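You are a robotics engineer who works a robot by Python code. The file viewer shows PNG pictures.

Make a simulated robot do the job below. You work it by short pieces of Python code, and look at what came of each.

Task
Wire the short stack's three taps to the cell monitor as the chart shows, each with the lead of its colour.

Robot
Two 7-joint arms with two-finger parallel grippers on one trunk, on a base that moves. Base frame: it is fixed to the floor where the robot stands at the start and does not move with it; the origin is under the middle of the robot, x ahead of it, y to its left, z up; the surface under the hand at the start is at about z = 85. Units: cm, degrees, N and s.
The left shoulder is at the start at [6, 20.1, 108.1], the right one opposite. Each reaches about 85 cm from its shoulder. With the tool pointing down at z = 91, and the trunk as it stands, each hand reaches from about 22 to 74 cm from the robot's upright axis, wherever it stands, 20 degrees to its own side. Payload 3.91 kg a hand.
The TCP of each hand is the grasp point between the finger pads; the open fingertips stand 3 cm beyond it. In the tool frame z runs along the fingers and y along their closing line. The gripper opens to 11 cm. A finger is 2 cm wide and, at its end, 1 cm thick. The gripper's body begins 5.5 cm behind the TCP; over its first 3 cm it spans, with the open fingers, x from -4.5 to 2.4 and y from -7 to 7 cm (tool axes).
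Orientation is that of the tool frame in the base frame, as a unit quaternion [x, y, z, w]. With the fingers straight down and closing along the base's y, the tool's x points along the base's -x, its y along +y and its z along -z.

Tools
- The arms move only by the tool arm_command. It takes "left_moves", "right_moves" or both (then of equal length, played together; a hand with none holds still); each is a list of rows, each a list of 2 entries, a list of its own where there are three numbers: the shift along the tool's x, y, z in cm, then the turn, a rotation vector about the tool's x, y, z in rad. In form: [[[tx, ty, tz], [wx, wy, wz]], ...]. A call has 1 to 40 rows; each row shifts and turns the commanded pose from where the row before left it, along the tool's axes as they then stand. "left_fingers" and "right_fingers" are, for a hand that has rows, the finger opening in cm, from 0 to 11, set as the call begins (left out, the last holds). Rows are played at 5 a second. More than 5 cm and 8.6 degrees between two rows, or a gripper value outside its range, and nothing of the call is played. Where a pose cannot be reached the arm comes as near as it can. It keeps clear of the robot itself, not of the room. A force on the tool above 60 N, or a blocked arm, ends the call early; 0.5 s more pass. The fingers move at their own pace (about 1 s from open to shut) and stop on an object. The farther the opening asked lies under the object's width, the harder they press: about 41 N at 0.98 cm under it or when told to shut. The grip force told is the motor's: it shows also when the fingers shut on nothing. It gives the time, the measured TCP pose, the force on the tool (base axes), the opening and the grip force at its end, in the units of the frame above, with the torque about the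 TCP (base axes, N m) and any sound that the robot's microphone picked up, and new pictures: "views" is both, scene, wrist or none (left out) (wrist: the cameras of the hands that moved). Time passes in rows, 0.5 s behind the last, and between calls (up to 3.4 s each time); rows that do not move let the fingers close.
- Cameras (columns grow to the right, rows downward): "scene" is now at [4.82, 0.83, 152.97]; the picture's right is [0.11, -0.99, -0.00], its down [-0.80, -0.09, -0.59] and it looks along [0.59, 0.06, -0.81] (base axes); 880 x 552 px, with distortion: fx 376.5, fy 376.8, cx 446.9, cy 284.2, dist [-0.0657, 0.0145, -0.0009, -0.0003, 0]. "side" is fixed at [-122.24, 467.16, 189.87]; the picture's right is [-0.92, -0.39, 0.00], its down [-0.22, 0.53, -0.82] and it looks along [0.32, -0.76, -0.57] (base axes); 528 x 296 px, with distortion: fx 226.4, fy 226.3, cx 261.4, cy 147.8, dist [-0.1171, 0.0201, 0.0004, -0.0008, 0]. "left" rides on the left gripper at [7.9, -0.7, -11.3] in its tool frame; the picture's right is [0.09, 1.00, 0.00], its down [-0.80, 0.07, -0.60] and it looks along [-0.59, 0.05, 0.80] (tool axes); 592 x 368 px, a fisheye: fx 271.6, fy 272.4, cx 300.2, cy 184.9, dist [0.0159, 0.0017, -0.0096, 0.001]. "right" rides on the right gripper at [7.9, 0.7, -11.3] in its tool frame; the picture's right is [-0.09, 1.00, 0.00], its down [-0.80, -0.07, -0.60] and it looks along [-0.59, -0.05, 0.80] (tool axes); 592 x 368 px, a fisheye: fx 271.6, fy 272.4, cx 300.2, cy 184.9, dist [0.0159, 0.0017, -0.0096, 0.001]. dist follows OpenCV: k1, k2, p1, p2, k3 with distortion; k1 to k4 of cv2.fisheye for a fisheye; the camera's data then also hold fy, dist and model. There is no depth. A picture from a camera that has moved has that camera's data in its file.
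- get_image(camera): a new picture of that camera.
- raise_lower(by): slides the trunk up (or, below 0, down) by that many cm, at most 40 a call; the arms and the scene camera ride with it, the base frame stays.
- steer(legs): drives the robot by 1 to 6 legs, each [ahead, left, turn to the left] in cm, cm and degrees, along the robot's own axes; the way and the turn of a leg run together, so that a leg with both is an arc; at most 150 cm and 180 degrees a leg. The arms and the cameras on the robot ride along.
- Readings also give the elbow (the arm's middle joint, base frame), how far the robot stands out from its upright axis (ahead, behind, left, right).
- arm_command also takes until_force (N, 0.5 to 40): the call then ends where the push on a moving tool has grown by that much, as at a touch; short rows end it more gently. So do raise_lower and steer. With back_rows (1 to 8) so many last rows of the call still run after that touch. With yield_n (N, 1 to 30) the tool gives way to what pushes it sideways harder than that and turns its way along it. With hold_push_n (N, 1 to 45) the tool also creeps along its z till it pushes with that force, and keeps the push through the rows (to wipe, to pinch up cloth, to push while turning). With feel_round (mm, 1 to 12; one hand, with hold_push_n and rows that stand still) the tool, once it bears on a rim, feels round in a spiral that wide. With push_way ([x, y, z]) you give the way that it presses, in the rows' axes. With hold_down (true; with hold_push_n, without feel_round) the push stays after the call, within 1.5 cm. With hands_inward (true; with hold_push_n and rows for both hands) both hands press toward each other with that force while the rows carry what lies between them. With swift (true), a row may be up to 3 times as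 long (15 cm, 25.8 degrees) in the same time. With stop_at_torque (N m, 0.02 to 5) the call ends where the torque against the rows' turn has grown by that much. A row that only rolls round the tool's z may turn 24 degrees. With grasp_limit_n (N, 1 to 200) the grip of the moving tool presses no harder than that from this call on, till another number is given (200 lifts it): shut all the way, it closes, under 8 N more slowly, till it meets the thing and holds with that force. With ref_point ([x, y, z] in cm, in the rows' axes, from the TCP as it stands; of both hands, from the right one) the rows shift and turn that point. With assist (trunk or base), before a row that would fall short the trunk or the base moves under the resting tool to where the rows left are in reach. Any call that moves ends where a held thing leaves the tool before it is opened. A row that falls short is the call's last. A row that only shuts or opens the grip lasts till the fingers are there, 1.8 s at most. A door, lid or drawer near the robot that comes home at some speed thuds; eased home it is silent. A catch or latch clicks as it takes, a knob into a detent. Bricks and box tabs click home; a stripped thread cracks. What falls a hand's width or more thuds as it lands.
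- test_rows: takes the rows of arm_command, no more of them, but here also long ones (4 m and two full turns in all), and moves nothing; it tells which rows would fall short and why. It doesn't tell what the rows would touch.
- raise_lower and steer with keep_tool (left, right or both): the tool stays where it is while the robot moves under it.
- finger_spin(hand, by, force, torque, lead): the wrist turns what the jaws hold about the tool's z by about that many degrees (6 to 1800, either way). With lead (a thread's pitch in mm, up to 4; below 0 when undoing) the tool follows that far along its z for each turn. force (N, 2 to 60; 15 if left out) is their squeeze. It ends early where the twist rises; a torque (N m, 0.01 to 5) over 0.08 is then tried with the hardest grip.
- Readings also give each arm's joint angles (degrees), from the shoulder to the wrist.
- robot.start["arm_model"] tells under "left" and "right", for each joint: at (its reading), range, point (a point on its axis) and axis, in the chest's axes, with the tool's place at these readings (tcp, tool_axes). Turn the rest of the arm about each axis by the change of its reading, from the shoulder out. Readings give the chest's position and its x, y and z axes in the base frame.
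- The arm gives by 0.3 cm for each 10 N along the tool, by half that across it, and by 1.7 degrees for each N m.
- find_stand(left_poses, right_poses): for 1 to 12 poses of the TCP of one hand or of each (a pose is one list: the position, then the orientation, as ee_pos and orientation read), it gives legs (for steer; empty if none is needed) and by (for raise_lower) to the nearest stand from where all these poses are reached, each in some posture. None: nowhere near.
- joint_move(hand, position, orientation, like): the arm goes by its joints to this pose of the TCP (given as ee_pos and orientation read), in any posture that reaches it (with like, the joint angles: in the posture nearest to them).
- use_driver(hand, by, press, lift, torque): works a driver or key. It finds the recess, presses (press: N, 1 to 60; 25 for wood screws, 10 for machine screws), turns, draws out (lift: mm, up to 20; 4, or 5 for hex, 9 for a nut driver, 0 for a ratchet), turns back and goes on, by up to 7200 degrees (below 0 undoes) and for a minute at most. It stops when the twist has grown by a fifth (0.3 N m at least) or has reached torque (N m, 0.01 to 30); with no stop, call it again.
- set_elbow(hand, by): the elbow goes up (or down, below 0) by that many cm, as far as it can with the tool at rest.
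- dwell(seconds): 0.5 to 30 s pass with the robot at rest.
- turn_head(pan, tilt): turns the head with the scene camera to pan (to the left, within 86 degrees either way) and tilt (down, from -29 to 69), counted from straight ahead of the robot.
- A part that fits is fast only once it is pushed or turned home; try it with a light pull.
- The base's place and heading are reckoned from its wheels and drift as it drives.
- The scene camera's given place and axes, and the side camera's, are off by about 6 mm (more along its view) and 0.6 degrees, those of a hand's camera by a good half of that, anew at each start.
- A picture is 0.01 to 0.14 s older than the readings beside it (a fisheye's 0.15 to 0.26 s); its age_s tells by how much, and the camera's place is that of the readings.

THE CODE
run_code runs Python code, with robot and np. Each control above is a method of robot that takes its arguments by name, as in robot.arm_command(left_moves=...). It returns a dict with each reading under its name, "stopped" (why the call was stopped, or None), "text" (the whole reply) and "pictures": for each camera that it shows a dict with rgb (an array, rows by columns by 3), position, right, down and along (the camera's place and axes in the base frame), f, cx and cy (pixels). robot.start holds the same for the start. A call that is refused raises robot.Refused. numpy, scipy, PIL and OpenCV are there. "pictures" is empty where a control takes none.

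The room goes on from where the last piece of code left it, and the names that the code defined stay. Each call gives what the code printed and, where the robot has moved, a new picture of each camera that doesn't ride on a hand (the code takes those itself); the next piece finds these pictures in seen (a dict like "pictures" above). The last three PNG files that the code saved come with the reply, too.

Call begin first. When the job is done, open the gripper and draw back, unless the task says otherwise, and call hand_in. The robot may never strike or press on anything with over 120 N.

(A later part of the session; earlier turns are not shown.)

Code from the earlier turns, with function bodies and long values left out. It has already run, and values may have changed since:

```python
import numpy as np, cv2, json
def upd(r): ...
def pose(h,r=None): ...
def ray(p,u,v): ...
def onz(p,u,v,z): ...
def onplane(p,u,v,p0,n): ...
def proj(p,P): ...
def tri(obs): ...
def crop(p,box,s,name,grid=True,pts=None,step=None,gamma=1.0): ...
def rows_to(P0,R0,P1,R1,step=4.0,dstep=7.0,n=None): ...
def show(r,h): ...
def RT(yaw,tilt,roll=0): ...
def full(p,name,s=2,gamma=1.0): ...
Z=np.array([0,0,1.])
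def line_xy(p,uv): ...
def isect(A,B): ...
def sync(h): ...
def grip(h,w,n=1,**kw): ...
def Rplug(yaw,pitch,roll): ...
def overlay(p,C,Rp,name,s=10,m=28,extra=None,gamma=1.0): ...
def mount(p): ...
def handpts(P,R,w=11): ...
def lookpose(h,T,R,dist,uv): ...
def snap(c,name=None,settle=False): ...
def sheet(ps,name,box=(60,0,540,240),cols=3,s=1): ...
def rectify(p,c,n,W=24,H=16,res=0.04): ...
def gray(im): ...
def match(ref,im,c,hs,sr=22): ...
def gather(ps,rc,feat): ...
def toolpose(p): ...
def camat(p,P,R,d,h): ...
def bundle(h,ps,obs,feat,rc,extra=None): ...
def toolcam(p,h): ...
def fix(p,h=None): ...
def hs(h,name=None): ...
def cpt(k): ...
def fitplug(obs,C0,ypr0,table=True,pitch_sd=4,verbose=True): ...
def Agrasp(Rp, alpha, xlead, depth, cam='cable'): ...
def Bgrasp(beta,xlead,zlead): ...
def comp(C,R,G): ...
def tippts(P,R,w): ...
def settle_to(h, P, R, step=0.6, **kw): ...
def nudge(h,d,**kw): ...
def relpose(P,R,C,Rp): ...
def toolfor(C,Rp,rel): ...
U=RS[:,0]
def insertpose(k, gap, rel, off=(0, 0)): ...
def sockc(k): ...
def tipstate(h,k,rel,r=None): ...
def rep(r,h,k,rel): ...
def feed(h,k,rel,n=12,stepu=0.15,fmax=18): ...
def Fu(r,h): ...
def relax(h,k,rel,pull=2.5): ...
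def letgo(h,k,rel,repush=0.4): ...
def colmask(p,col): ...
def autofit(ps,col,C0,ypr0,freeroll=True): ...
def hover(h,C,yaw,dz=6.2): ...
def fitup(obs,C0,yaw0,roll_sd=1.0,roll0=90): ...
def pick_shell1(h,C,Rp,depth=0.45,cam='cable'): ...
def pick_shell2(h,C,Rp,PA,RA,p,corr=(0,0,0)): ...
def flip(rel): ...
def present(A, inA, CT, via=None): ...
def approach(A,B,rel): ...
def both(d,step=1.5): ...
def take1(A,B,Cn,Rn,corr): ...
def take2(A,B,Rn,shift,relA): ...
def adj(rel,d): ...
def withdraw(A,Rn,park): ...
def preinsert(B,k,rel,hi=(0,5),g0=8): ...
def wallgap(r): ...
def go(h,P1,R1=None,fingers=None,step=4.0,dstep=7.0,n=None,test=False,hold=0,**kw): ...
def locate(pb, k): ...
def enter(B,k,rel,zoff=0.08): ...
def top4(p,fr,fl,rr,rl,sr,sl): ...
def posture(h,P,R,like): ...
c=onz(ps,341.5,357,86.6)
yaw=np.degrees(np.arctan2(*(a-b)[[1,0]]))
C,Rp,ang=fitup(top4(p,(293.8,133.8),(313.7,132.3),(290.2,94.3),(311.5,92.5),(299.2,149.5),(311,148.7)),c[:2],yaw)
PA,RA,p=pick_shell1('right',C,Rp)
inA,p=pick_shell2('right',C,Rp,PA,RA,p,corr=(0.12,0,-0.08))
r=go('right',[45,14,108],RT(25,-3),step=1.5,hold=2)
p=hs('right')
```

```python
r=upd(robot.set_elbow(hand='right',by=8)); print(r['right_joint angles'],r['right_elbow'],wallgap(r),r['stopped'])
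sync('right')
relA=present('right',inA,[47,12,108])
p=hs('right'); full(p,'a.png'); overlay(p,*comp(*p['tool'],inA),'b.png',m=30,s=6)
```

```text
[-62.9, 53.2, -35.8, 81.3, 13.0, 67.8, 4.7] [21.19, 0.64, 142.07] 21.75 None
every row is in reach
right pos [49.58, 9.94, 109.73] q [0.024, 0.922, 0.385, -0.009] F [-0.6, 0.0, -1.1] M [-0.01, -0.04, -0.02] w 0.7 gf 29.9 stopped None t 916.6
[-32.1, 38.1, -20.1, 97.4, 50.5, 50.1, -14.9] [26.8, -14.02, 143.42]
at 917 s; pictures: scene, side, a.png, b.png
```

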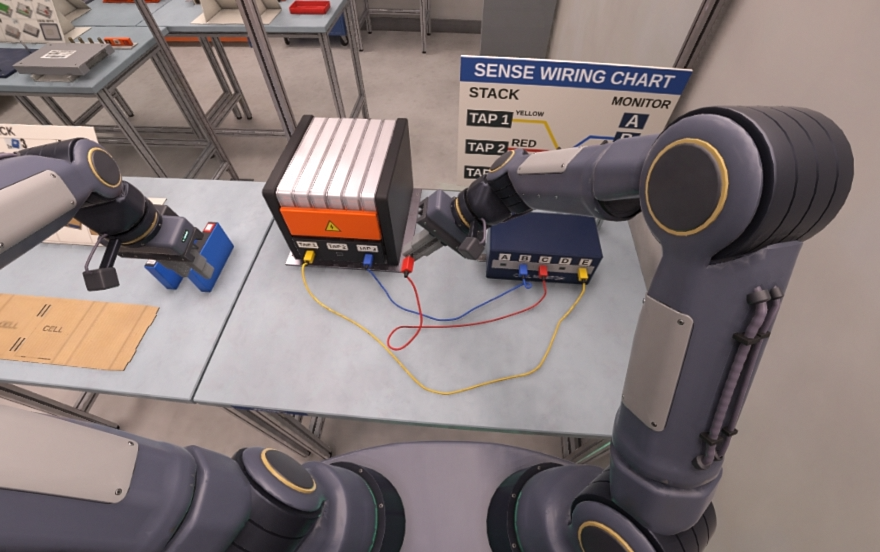

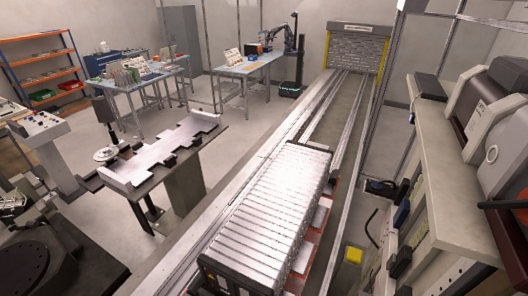

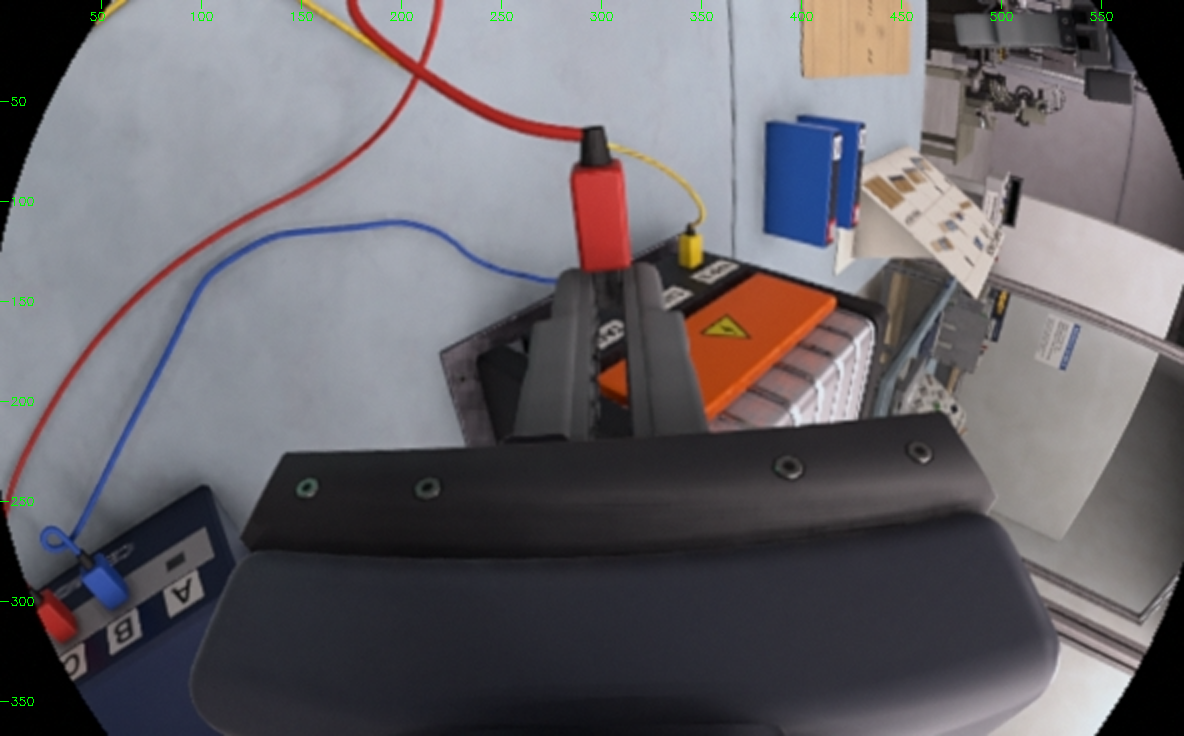

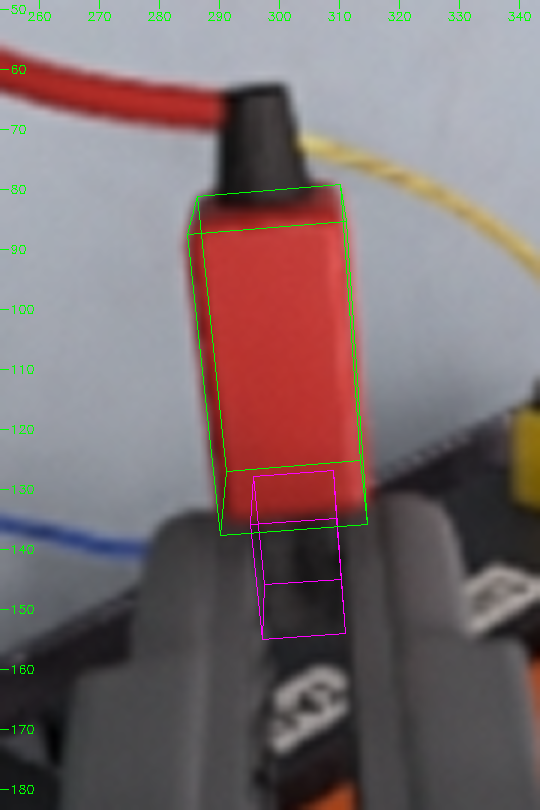

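```python
sync('left'); r=go('left',[42,32,115],RT(-4,20),step=2.5); show(r,'left')
Cn,Rn,pa,pb=approach('right','left',relA)
```

```text
left pos [41.75, 31.98, 115.17] q [0.035, 0.984, -0.008, 0.172] F [0.2, -0.1, 0.3] M [-0.01, 0.0, 0.0] w 2.98 gf 0.1 stopped None t 918.8
every row is in reach
left pos [44.35, 15.61, 111.53] q [-0.08, 0.885, -0.371, 0.268] F [0.4, 0.0, 0.0] M [-0.04, 0.0, -0.02] w 3.37 gf 0.0 stopped None t 923.2
[37.8, 10.6, 41.8, 132.4, 72.1, 15.3, -61.9] [13.08, 40.3, 144.51]
at 924 s; pictures: scene, side, a.png, c.png
```

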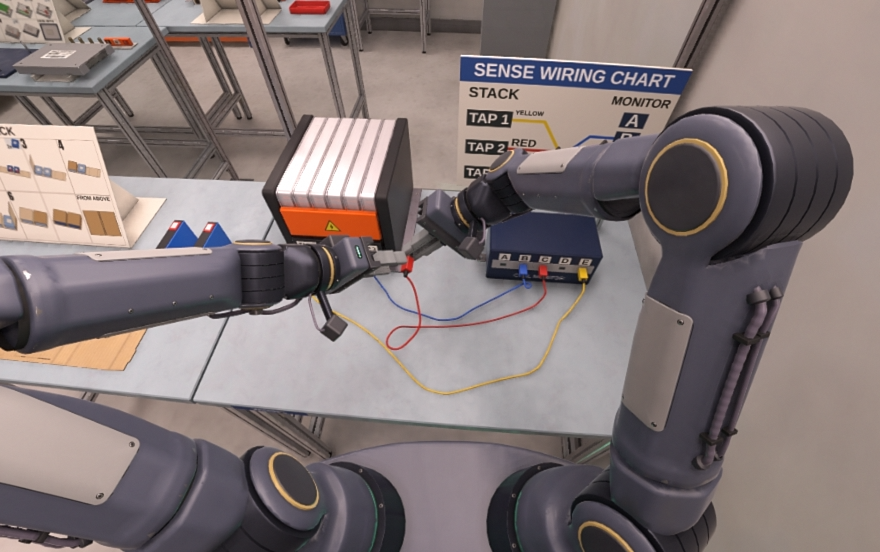

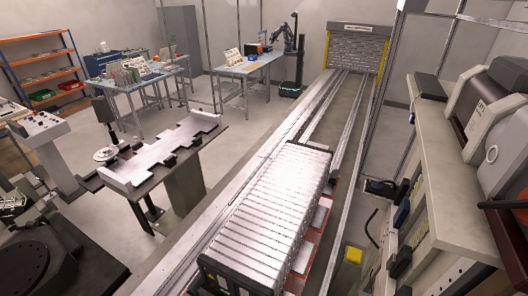

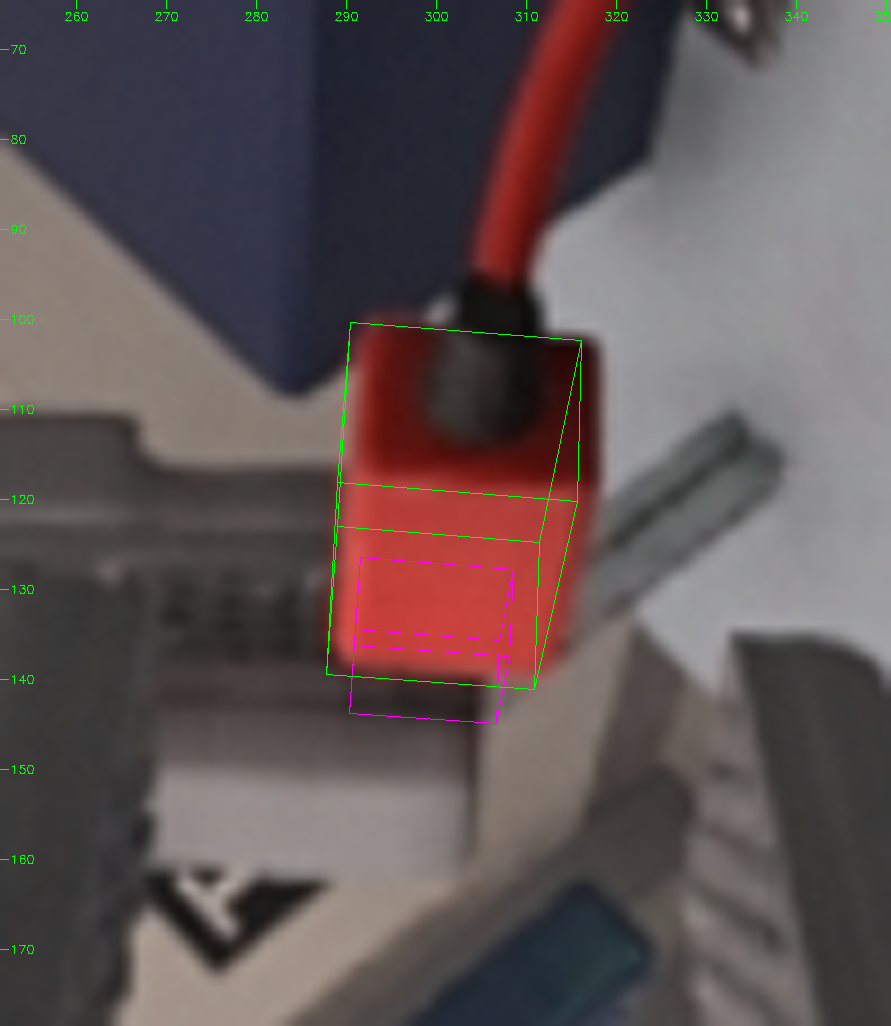

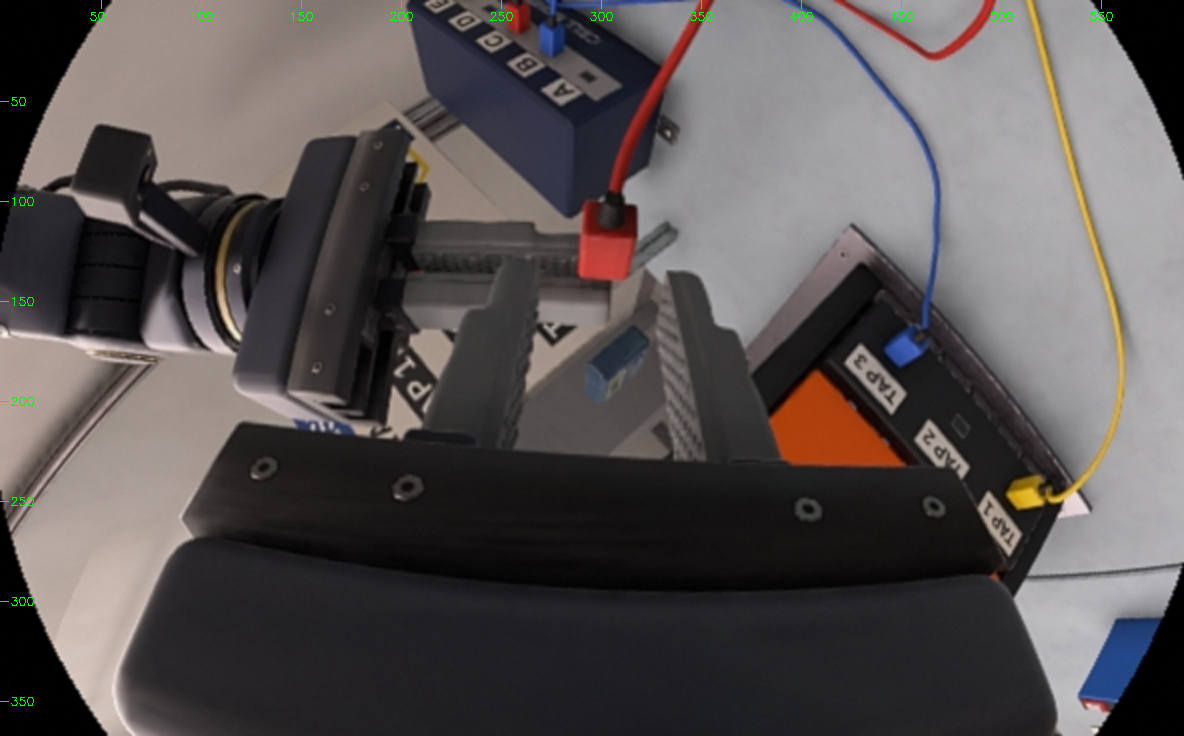

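```python
Cn,e=take1('right','left',Cn,Rn,(0,0.09,-0.05))
```

```text
left pos [45.62, 13.2, 109.05] q [-0.078, 0.886, -0.373, 0.262] F [-0.3, -0.8, 0.0] M [0.01, 0.01, 0.01] w 3.37 gf 0.0 stopped None t 926.7
err in plug frame [-0.07  0.   -0.05] [ 0.13  0.23 -0.33]
at 928 s; pictures: scene, side, a.png, b.png
```

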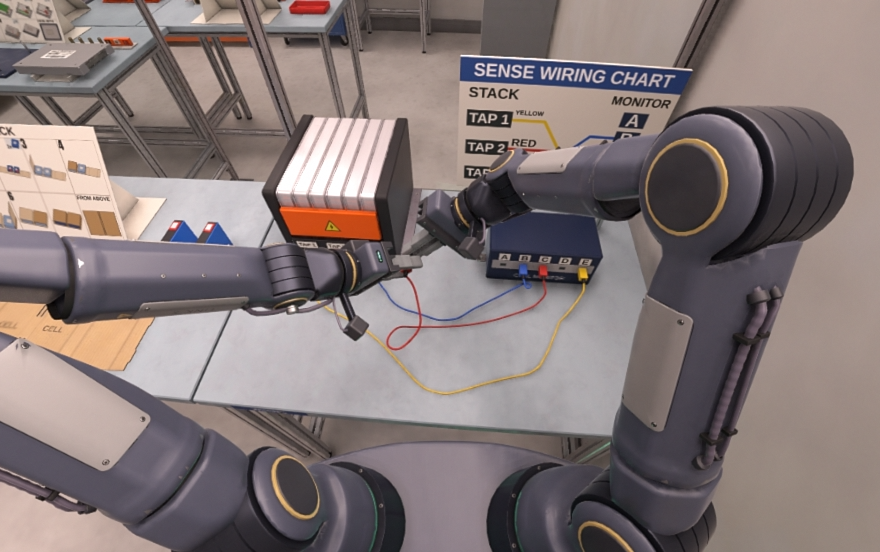

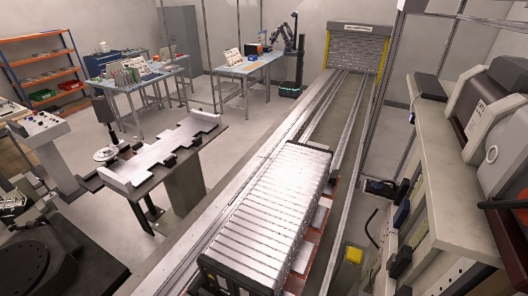

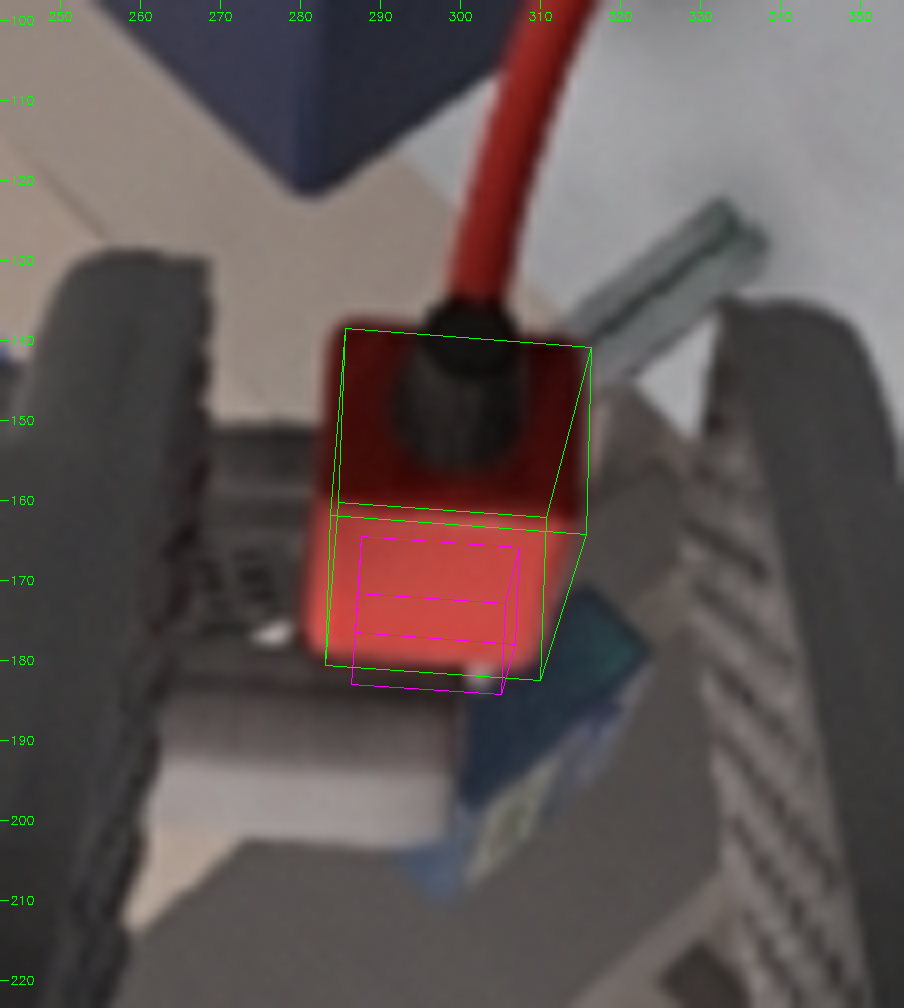

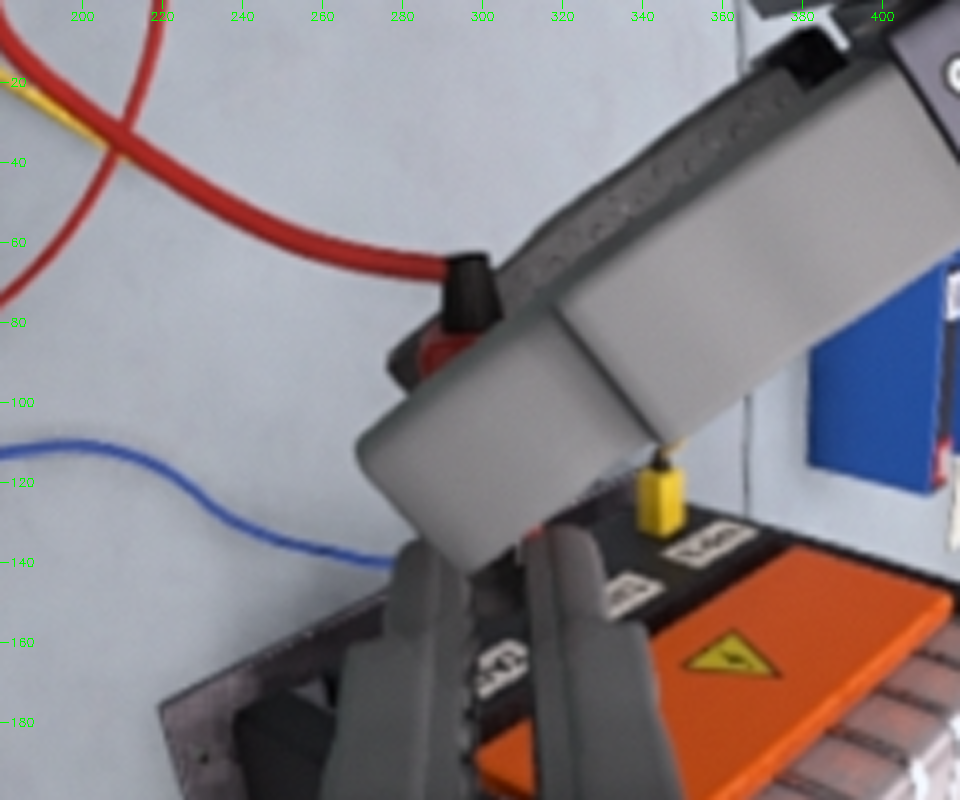

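```python
inB,pa,pb=take2('right','left',Rn,-e*np.array([1,1,0.6])+np.array([0,-0.08,-0.03]),relA)
```

```text
left pos [45.71, 13.24, 108.85] q [-0.079, 0.887, -0.373, 0.262] F [-0.7, 0.4, 0.4] M [0.06, 0.04, 0.02] w 1.57 gf 41.1 stopped None t 929.6
right pos [49.58, 9.95, 109.76] q [0.024, 0.922, 0.385, -0.009] F [0.1, -1.6, 0.9] M [-0.04, 0.0, 0.03] w 0.7 gf 30.1 stopped None t 929.6
(array([-0.36, -0.08,  2.17]), array([[-0.82,  0.  , -0.57],
       [-0.  ,  1.  ,  0.  ],
       [ 0.57,  0.  , -0.82]]))
left pos [45.75, 13.17, 109.06] q [-0.079, 0.887, -0.373, 0.262] F [0.9, -0.3, -0.5] M [0.0, 0.02, -0.03] w 1.57 gf 40.5 stopped None t 932.8
right pos [51.68, 9.45, 109.89] q [0.025, 0.923, 0.385, -0.009] F [0.1, 0.6, 0.2] M [0.04, 0.01, -0.02] w 2.59 gf 0.0 stopped None t 932.8
at 934 s; pictures: scene, side, a.png, b.png
```

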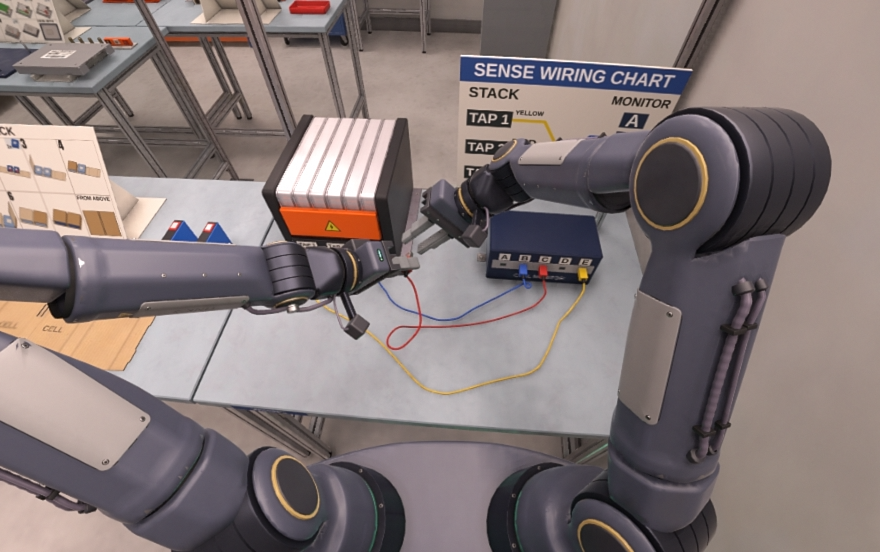

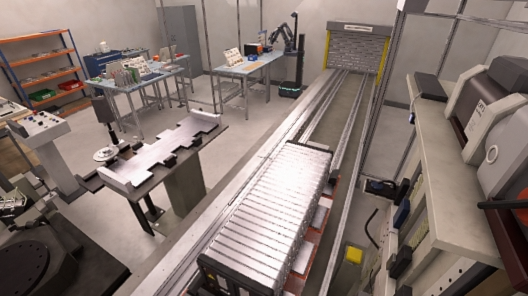

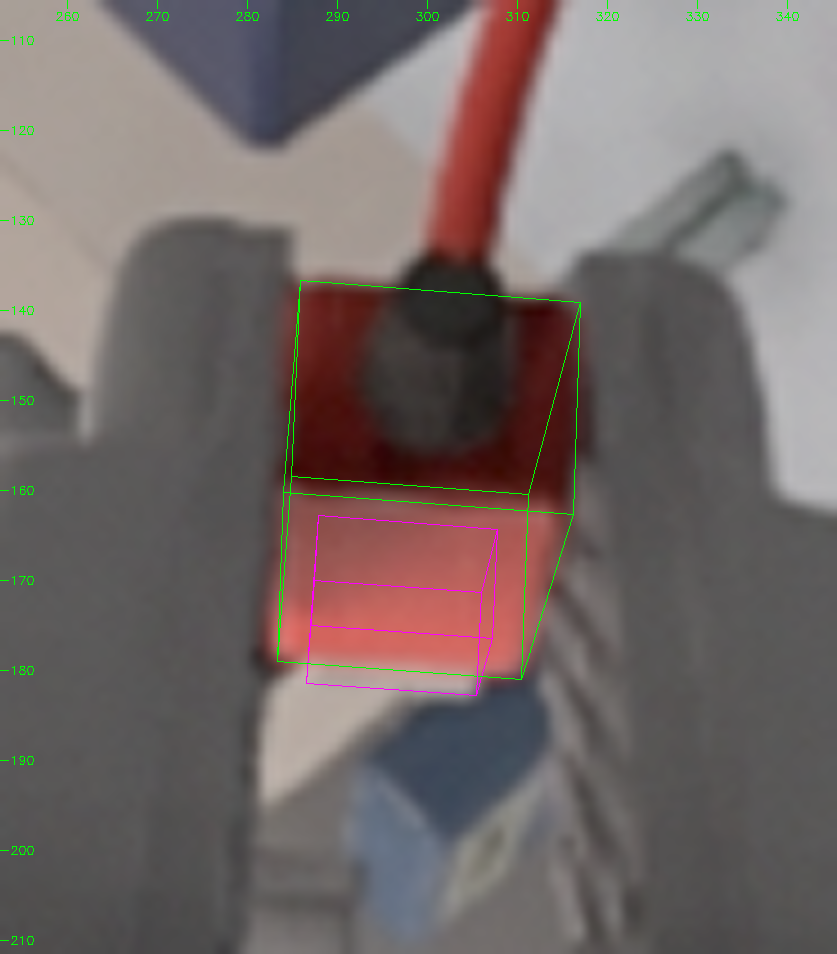

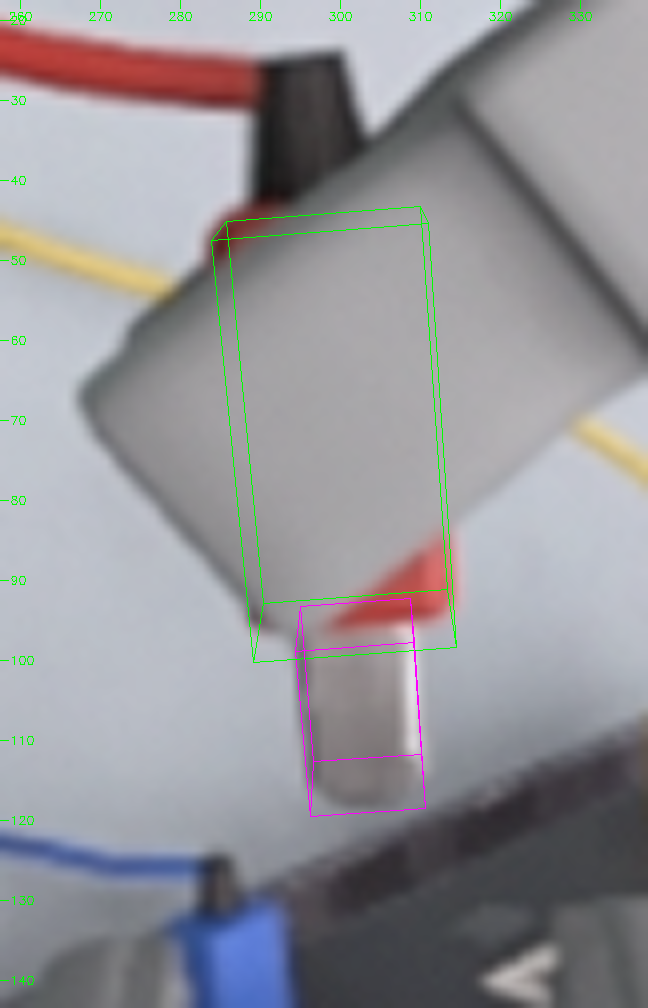

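```python
inB=adj(inB,(-0.08,0,0.0))
withdraw('right',Rn,[42,-8,114])
sync('left')
P,R=insertpose('T2',11,inB,(-5,12))
print(P, go('left',P,R,test=True)['text'])
r=go('left',P,R,step=1.5,until_force=6); show(r,'left'); print(r['left_joint angles'],r['left_elbow'])
full(hs('left'),'a.png'); full(hs('right'),'b.png')
```

```text
right pos [41.84, -8.01, 113.78] q [0.037, 0.996, 0.001, 0.084] F [0.5, -0.9, -0.5] M [0.0, -0.03, 0.01] w 3.0 gf 0.1 stopped None t 939.8
[ 47.7   26.41 104.69] every row is in reach
left pos [47.88, 26.38, 104.45] q [0.032, 0.952, -0.011, 0.303] F [-0.5, 0.6, 0.6] M [0.0, 0.0, -0.01] w 1.57 gf 41.5 stopped None t 945.9
[-39.9, 21.2, -44.7, 129.0, 32.5, -0.5, -41.3] [17.82, 28.64, 147.17]
at 947 s; pictures: scene, side, a.png, b.png
```

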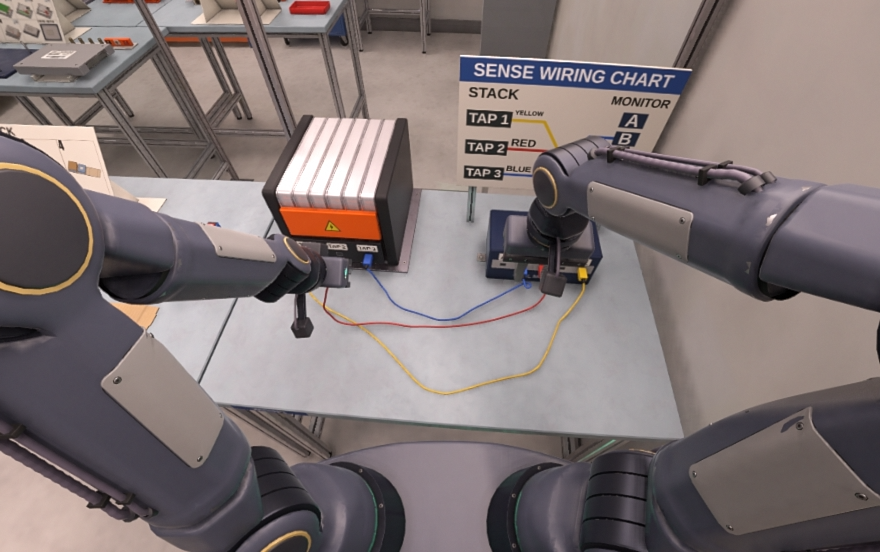

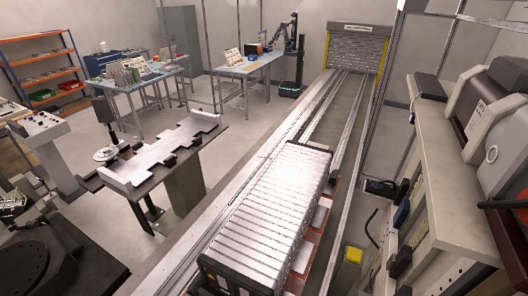

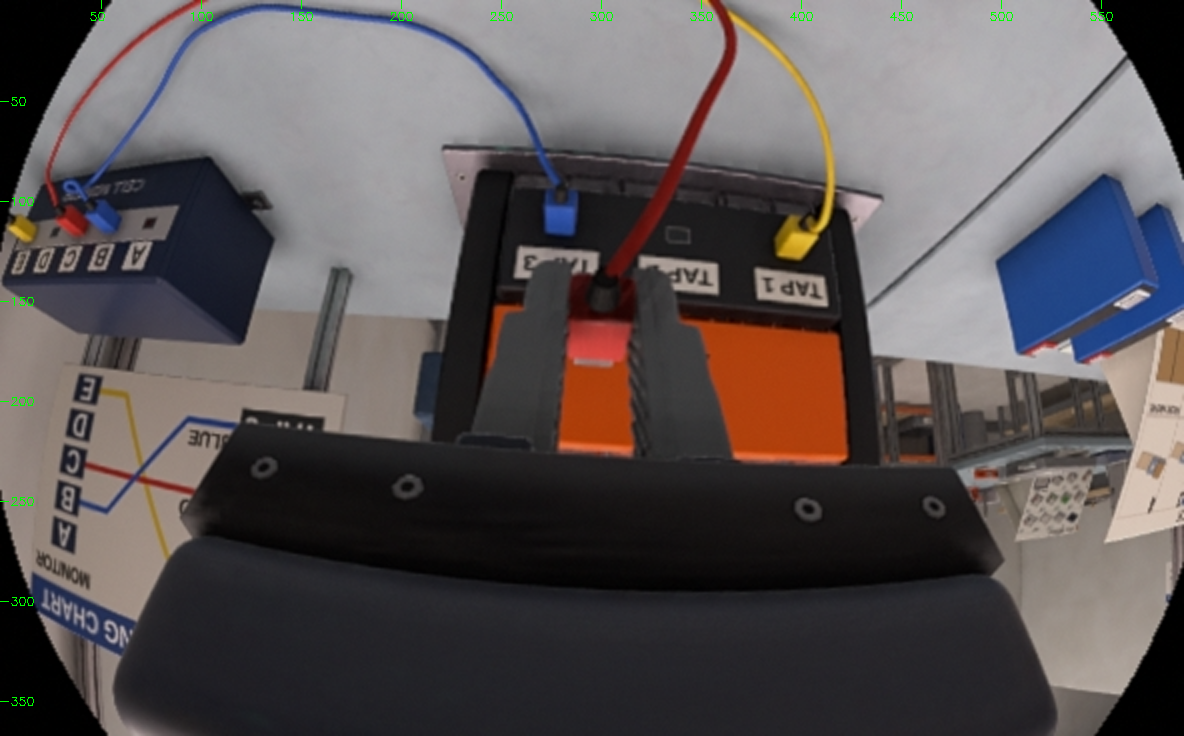

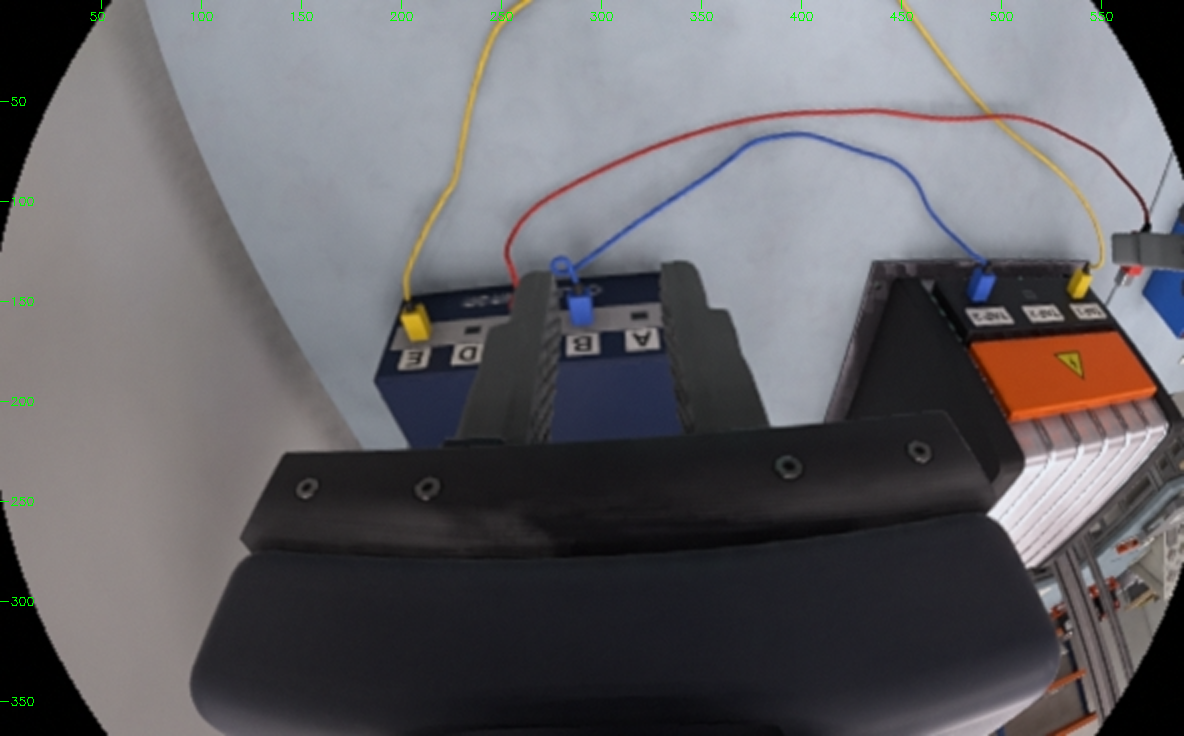

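```python
pb,e=preinsert('left','T2',inB,hi=(0,4),g0=7)
```

```text
every row is in reach
left pos [51.76, 31.16, 96.67] q [0.033, 0.954, -0.012, 0.299] F [0.9, -0.1, -0.1] M [0.02, 0.01, -0.02] w 1.57 gf 40.7 stopped None t 951.4
left pos [55.55, 30.84, 92.83] q [0.036, 0.953, -0.011, 0.3] F [0.7, -0.7, 0.9] M [0.02, 0.0, -0.01] w 1.57 gf 41.3 stopped None t 955.2
[6.8, 41.2, -6.9, 112.7, 15.0, -11.7, -37.2] [30.63, 36.67, 137.25]
err [-0.02  0.01  0.05] [ 0.1   0.09 -0.18]
at 956 s; pictures: scene, side, a.png, b.png
```

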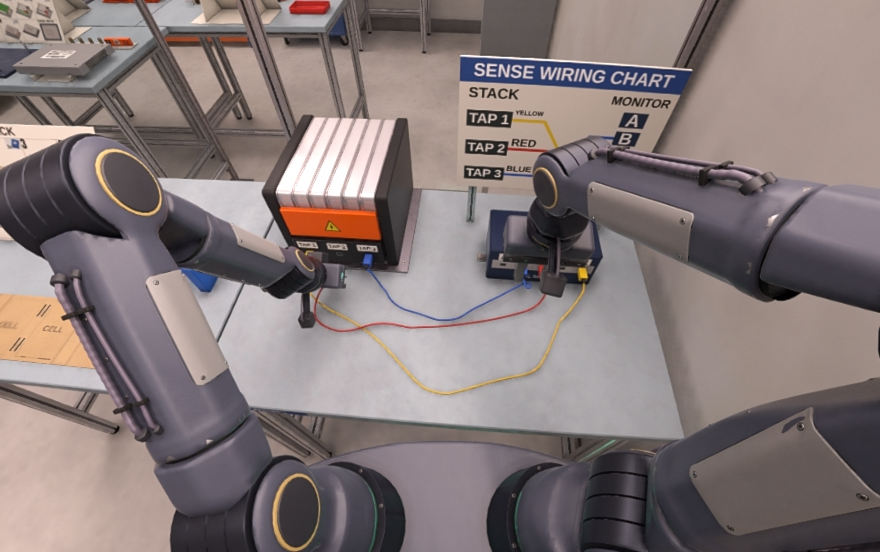

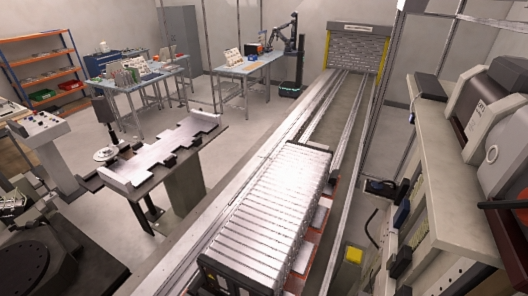

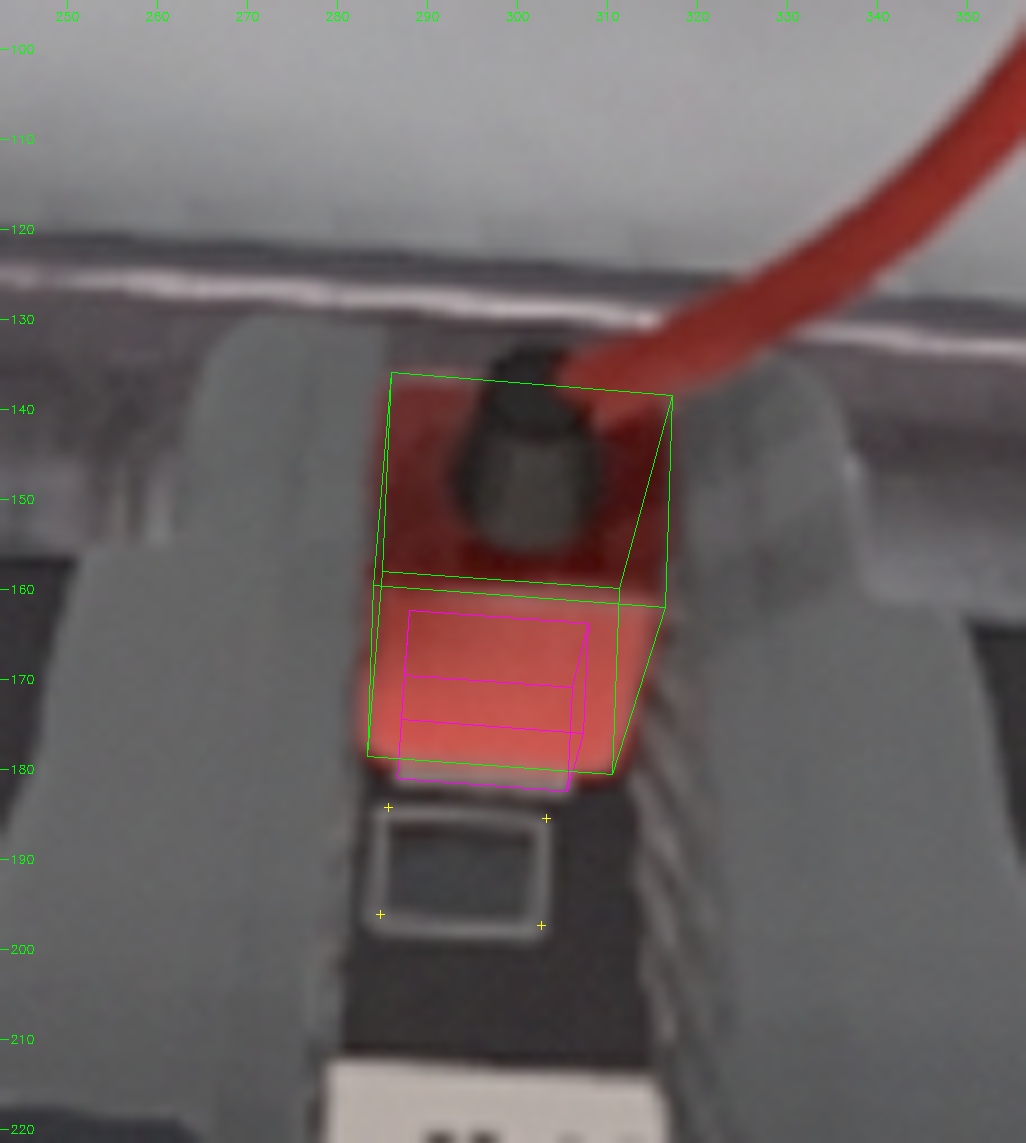

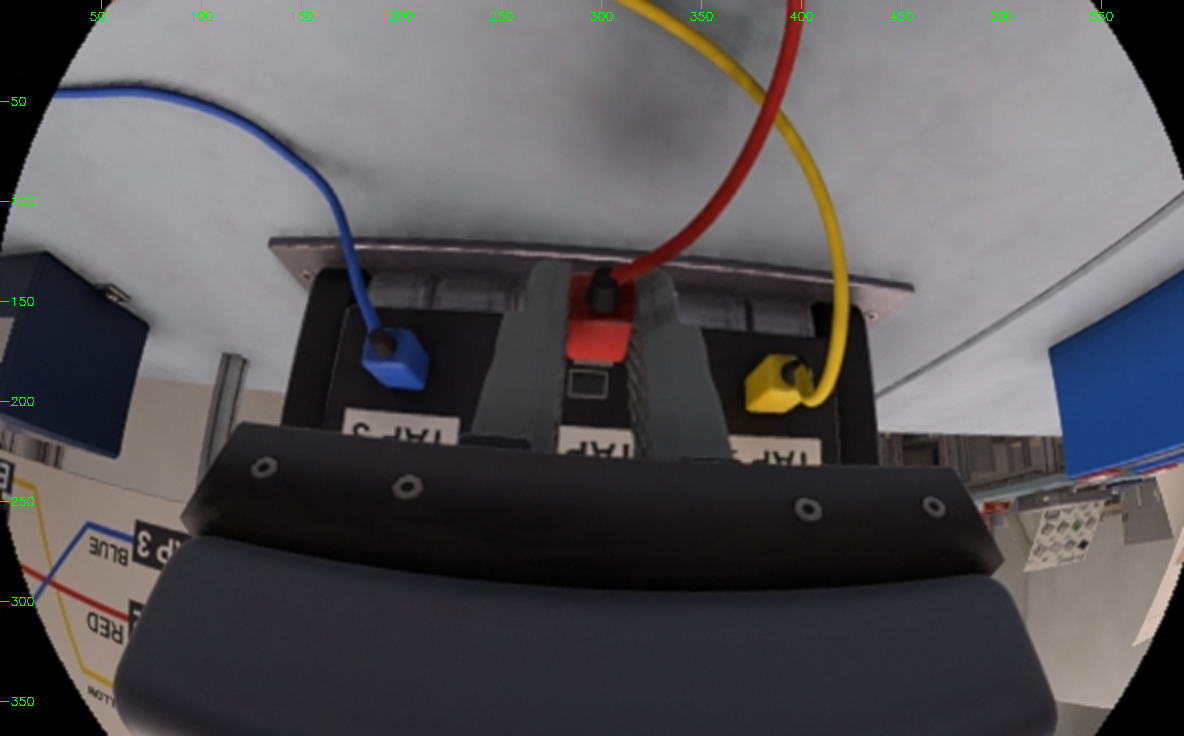

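```python
r=enter('left','T2',inB,zoff=0.06)
full(hs('left'),'a.png')
```

```text
socket seen at [-0.   -0.03  0.05] score 0.87
tip(u,v,z) [-0.61  0.04  0.27] F(u,v,z) [-0.21  0.09  0.07] M [0.0, 0.01, 0.0] w 1.57 stop None []
tip(u,v,z) [-0.14 -0.12  0.04] F(u,v,z) [0.39 0.36 0.51] M [-0.02, 0.01, 0.0] w 1.57 stop None []
tip(u,v,z) [-0.03 -0.15  0.02] F(u,v,z) [ 0.29 -0.07  0.09] M [-0.01, 0.0, 0.03] w 1.57 stop None []
tip(u,v,z) [0.16 0.01 0.06] F(u,v,z) [-0.67  0.12  0.28] M [0.01, -0.03, 0.02] w 1.57 stop None []
tip(u,v,z) [ 0.13 -0.06  0.02] F(u,v,z) [-1.29  1.07 -0.23] M [0.03, 0.1, 0.11] w 1.57 stop None []
tip(u,v,z) [0.2  0.03 0.02] F(u,v,z) [-2.82  1.97  0.33] M [0.04, 0.15, 0.06] w 1.57 stop None []
tip(u,v,z) [0.35 0.17 0.08] F(u,v,z) [-4.24  1.72 -0.23] M [0.04, 0.11, 0.06] w 1.57 stop None []
tip(u,v,z) [ 0.52 -0.04 -0.12] F(u,v,z) [-3.48  1.4   0.03] M [0.03, 0.14, 0.07] w 1.57 stop None []
tip(u,v,z) [ 0.76 -0.   -0.13] F(u,v,z) [-3.7   1.34  0.08] M [0.06, 0.16, 0.06] w 1.57 stop None []
tip(u,v,z) [ 0.8   0.   -0.12] F(u,v,z) [-5.32  2.72  0.11] M [0.06, 0.24, 0.08] w 1.57 stop None []
tip(u,v,z) [ 0.78 -0.03  0.03] F(u,v,z) [-8.08  2.69  0.15] M [0.1, 0.24, 0.1] w 1.57 stop None []
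tip(u,v,z) [0.85 0.05 0.05] F(u,v,z) [-10.49   2.7   -0.14] M [0.05, 0.28, 0.11] w 1.57 stop None []
tip(u,v,z) [0.9  0.04 0.04] F(u,v,z) [-11.86   2.63  -0.1 ] M [0.03, 0.17, 0.11] w 1.57 stop None []
tip(u,v,z) [1.16 0.01 0.03] F(u,v,z) [-9.46  2.66 -0.09] M [0.08, 0.22, 0.11] w 1.57 stop None []
tip(u,v,z) [1.34 0.02 0.02] F(u,v,z) [-9.86  2.77  0.28] M [0.03, 0.19, 0.12] w 1.57 stop None ['heard: snap']
tip(u,v,z) [1.37 0.02 0.04] F(u,v,z) [-13.87   2.33   0.02] M [0.04, 0.22, 0.08] w 1.57 stop None []
tip(u,v,z) [1.37 0.03 0.02] F(u,v,z) [-16.06   2.74  -0.02] M [0.06, 0.23, 0.07] w 1.57 stop None []
tip(u,v,z) [1.37 0.02 0.02] F(u,v,z) [-20.2    2.08   0.37] M [0.02, 0.18, 0.02] w 1.57 stop None []
at 979 s; pictures: scene, side, a.png
```

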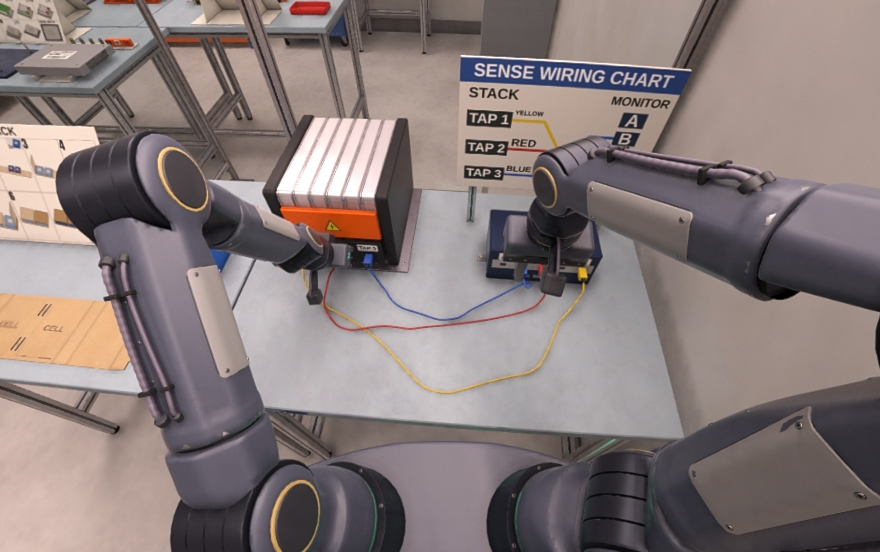

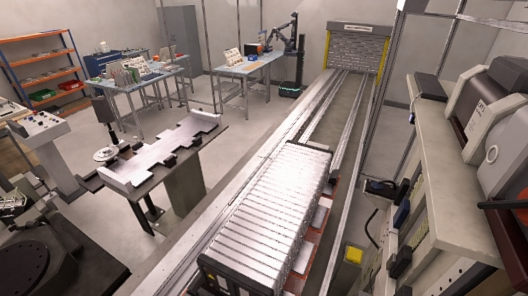

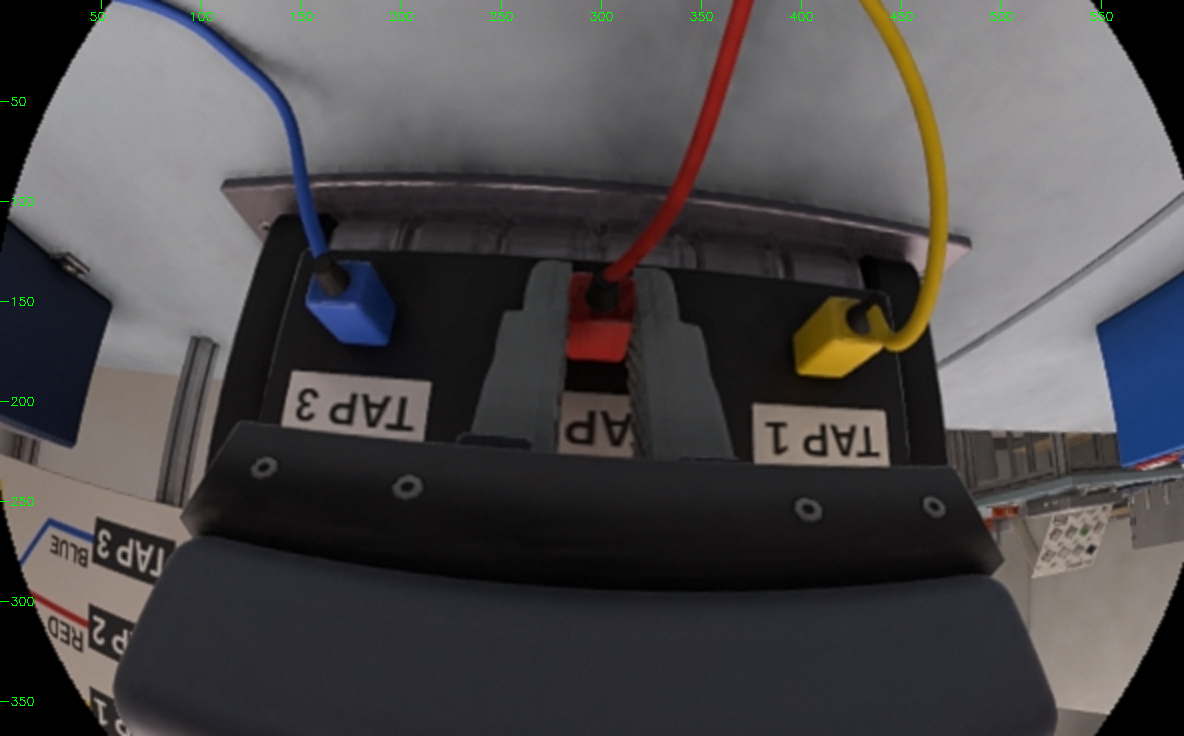

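```python
r=relax('left','T2',inB,pull=2.0)
r=letgo('left','T2',inB,repush=0.35)
r=nudge('left',-4*U+3*Z,step=1.5,hold=1,until_force=5); show(r,'left')
p=hs('left'); full(p,'a.png'); crop(p,(170,20,450,200),4,'b.png',gamma=0.7)
```

```text
tip(u,v,z) [1.37 0.03 0.03] F(u,v,z) [-7.91  2.69  0.25] M [0.05, 0.17, 0.08] w 1.57 stop None []
tip(u,v,z) [1.38 0.02 0.03] F(u,v,z) [-7.03  2.3  -0.19] M [0.04, 0.16, 0.08] w 1.57 stop None []
tip(u,v,z) [1.37 0.02 0.03] F(u,v,z) [-3.16  1.59  0.19] M [-0.01, 0.12, 0.05] w 1.57 stop None []
tip(u,v,z) [1.37 0.03 0.03] F(u,v,z) [-0.69  1.62 -0.24] M [0.03, 0.11, 0.06] w 1.57 stop None []
tip(u,v,z) [1.37 0.03 0.03] F(u,v,z) [1.87 2.11 0.32] M [0.03, 0.09, 0.07] w 1.57 stop None []
tip(u,v,z) [1.38 0.02 0.04] F(u,v,z) [ 3.74  1.92 -0.2 ] M [0.05, 0.08, 0.08] w 1.57 stop None []
tip(u,v,z) [1.37 0.04 0.04] F(u,v,z) [-2.26  1.83  0.17] M [0.03, 0.14, 0.07] w 1.57 stop None []
tip(u,v,z) [ 1.54 -0.08  0.11] F(u,v,z) [-1.21  0.49 -1.18] M [-0.01, 0.01, 0.01] w 2.86 stop None []
left pos [58.89, 30.57, 96.28] q [0.035, 0.953, -0.009, 0.301] F [-0.2, -0.2, -0.9] M [-0.02, 0.01, -0.03] w 2.86 gf 0.1 stopped None t 990.1
left pos [54.89, 30.79, 99.33] q [0.034, 0.953, -0.009, 0.302] F [-0.6, 0.3, -0.2] M [0.0, -0.02, 0.02] w 2.86 gf 0.2 stopped None t 992.8
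at 993 s; pictures: scene, side, a.png, b.png
```

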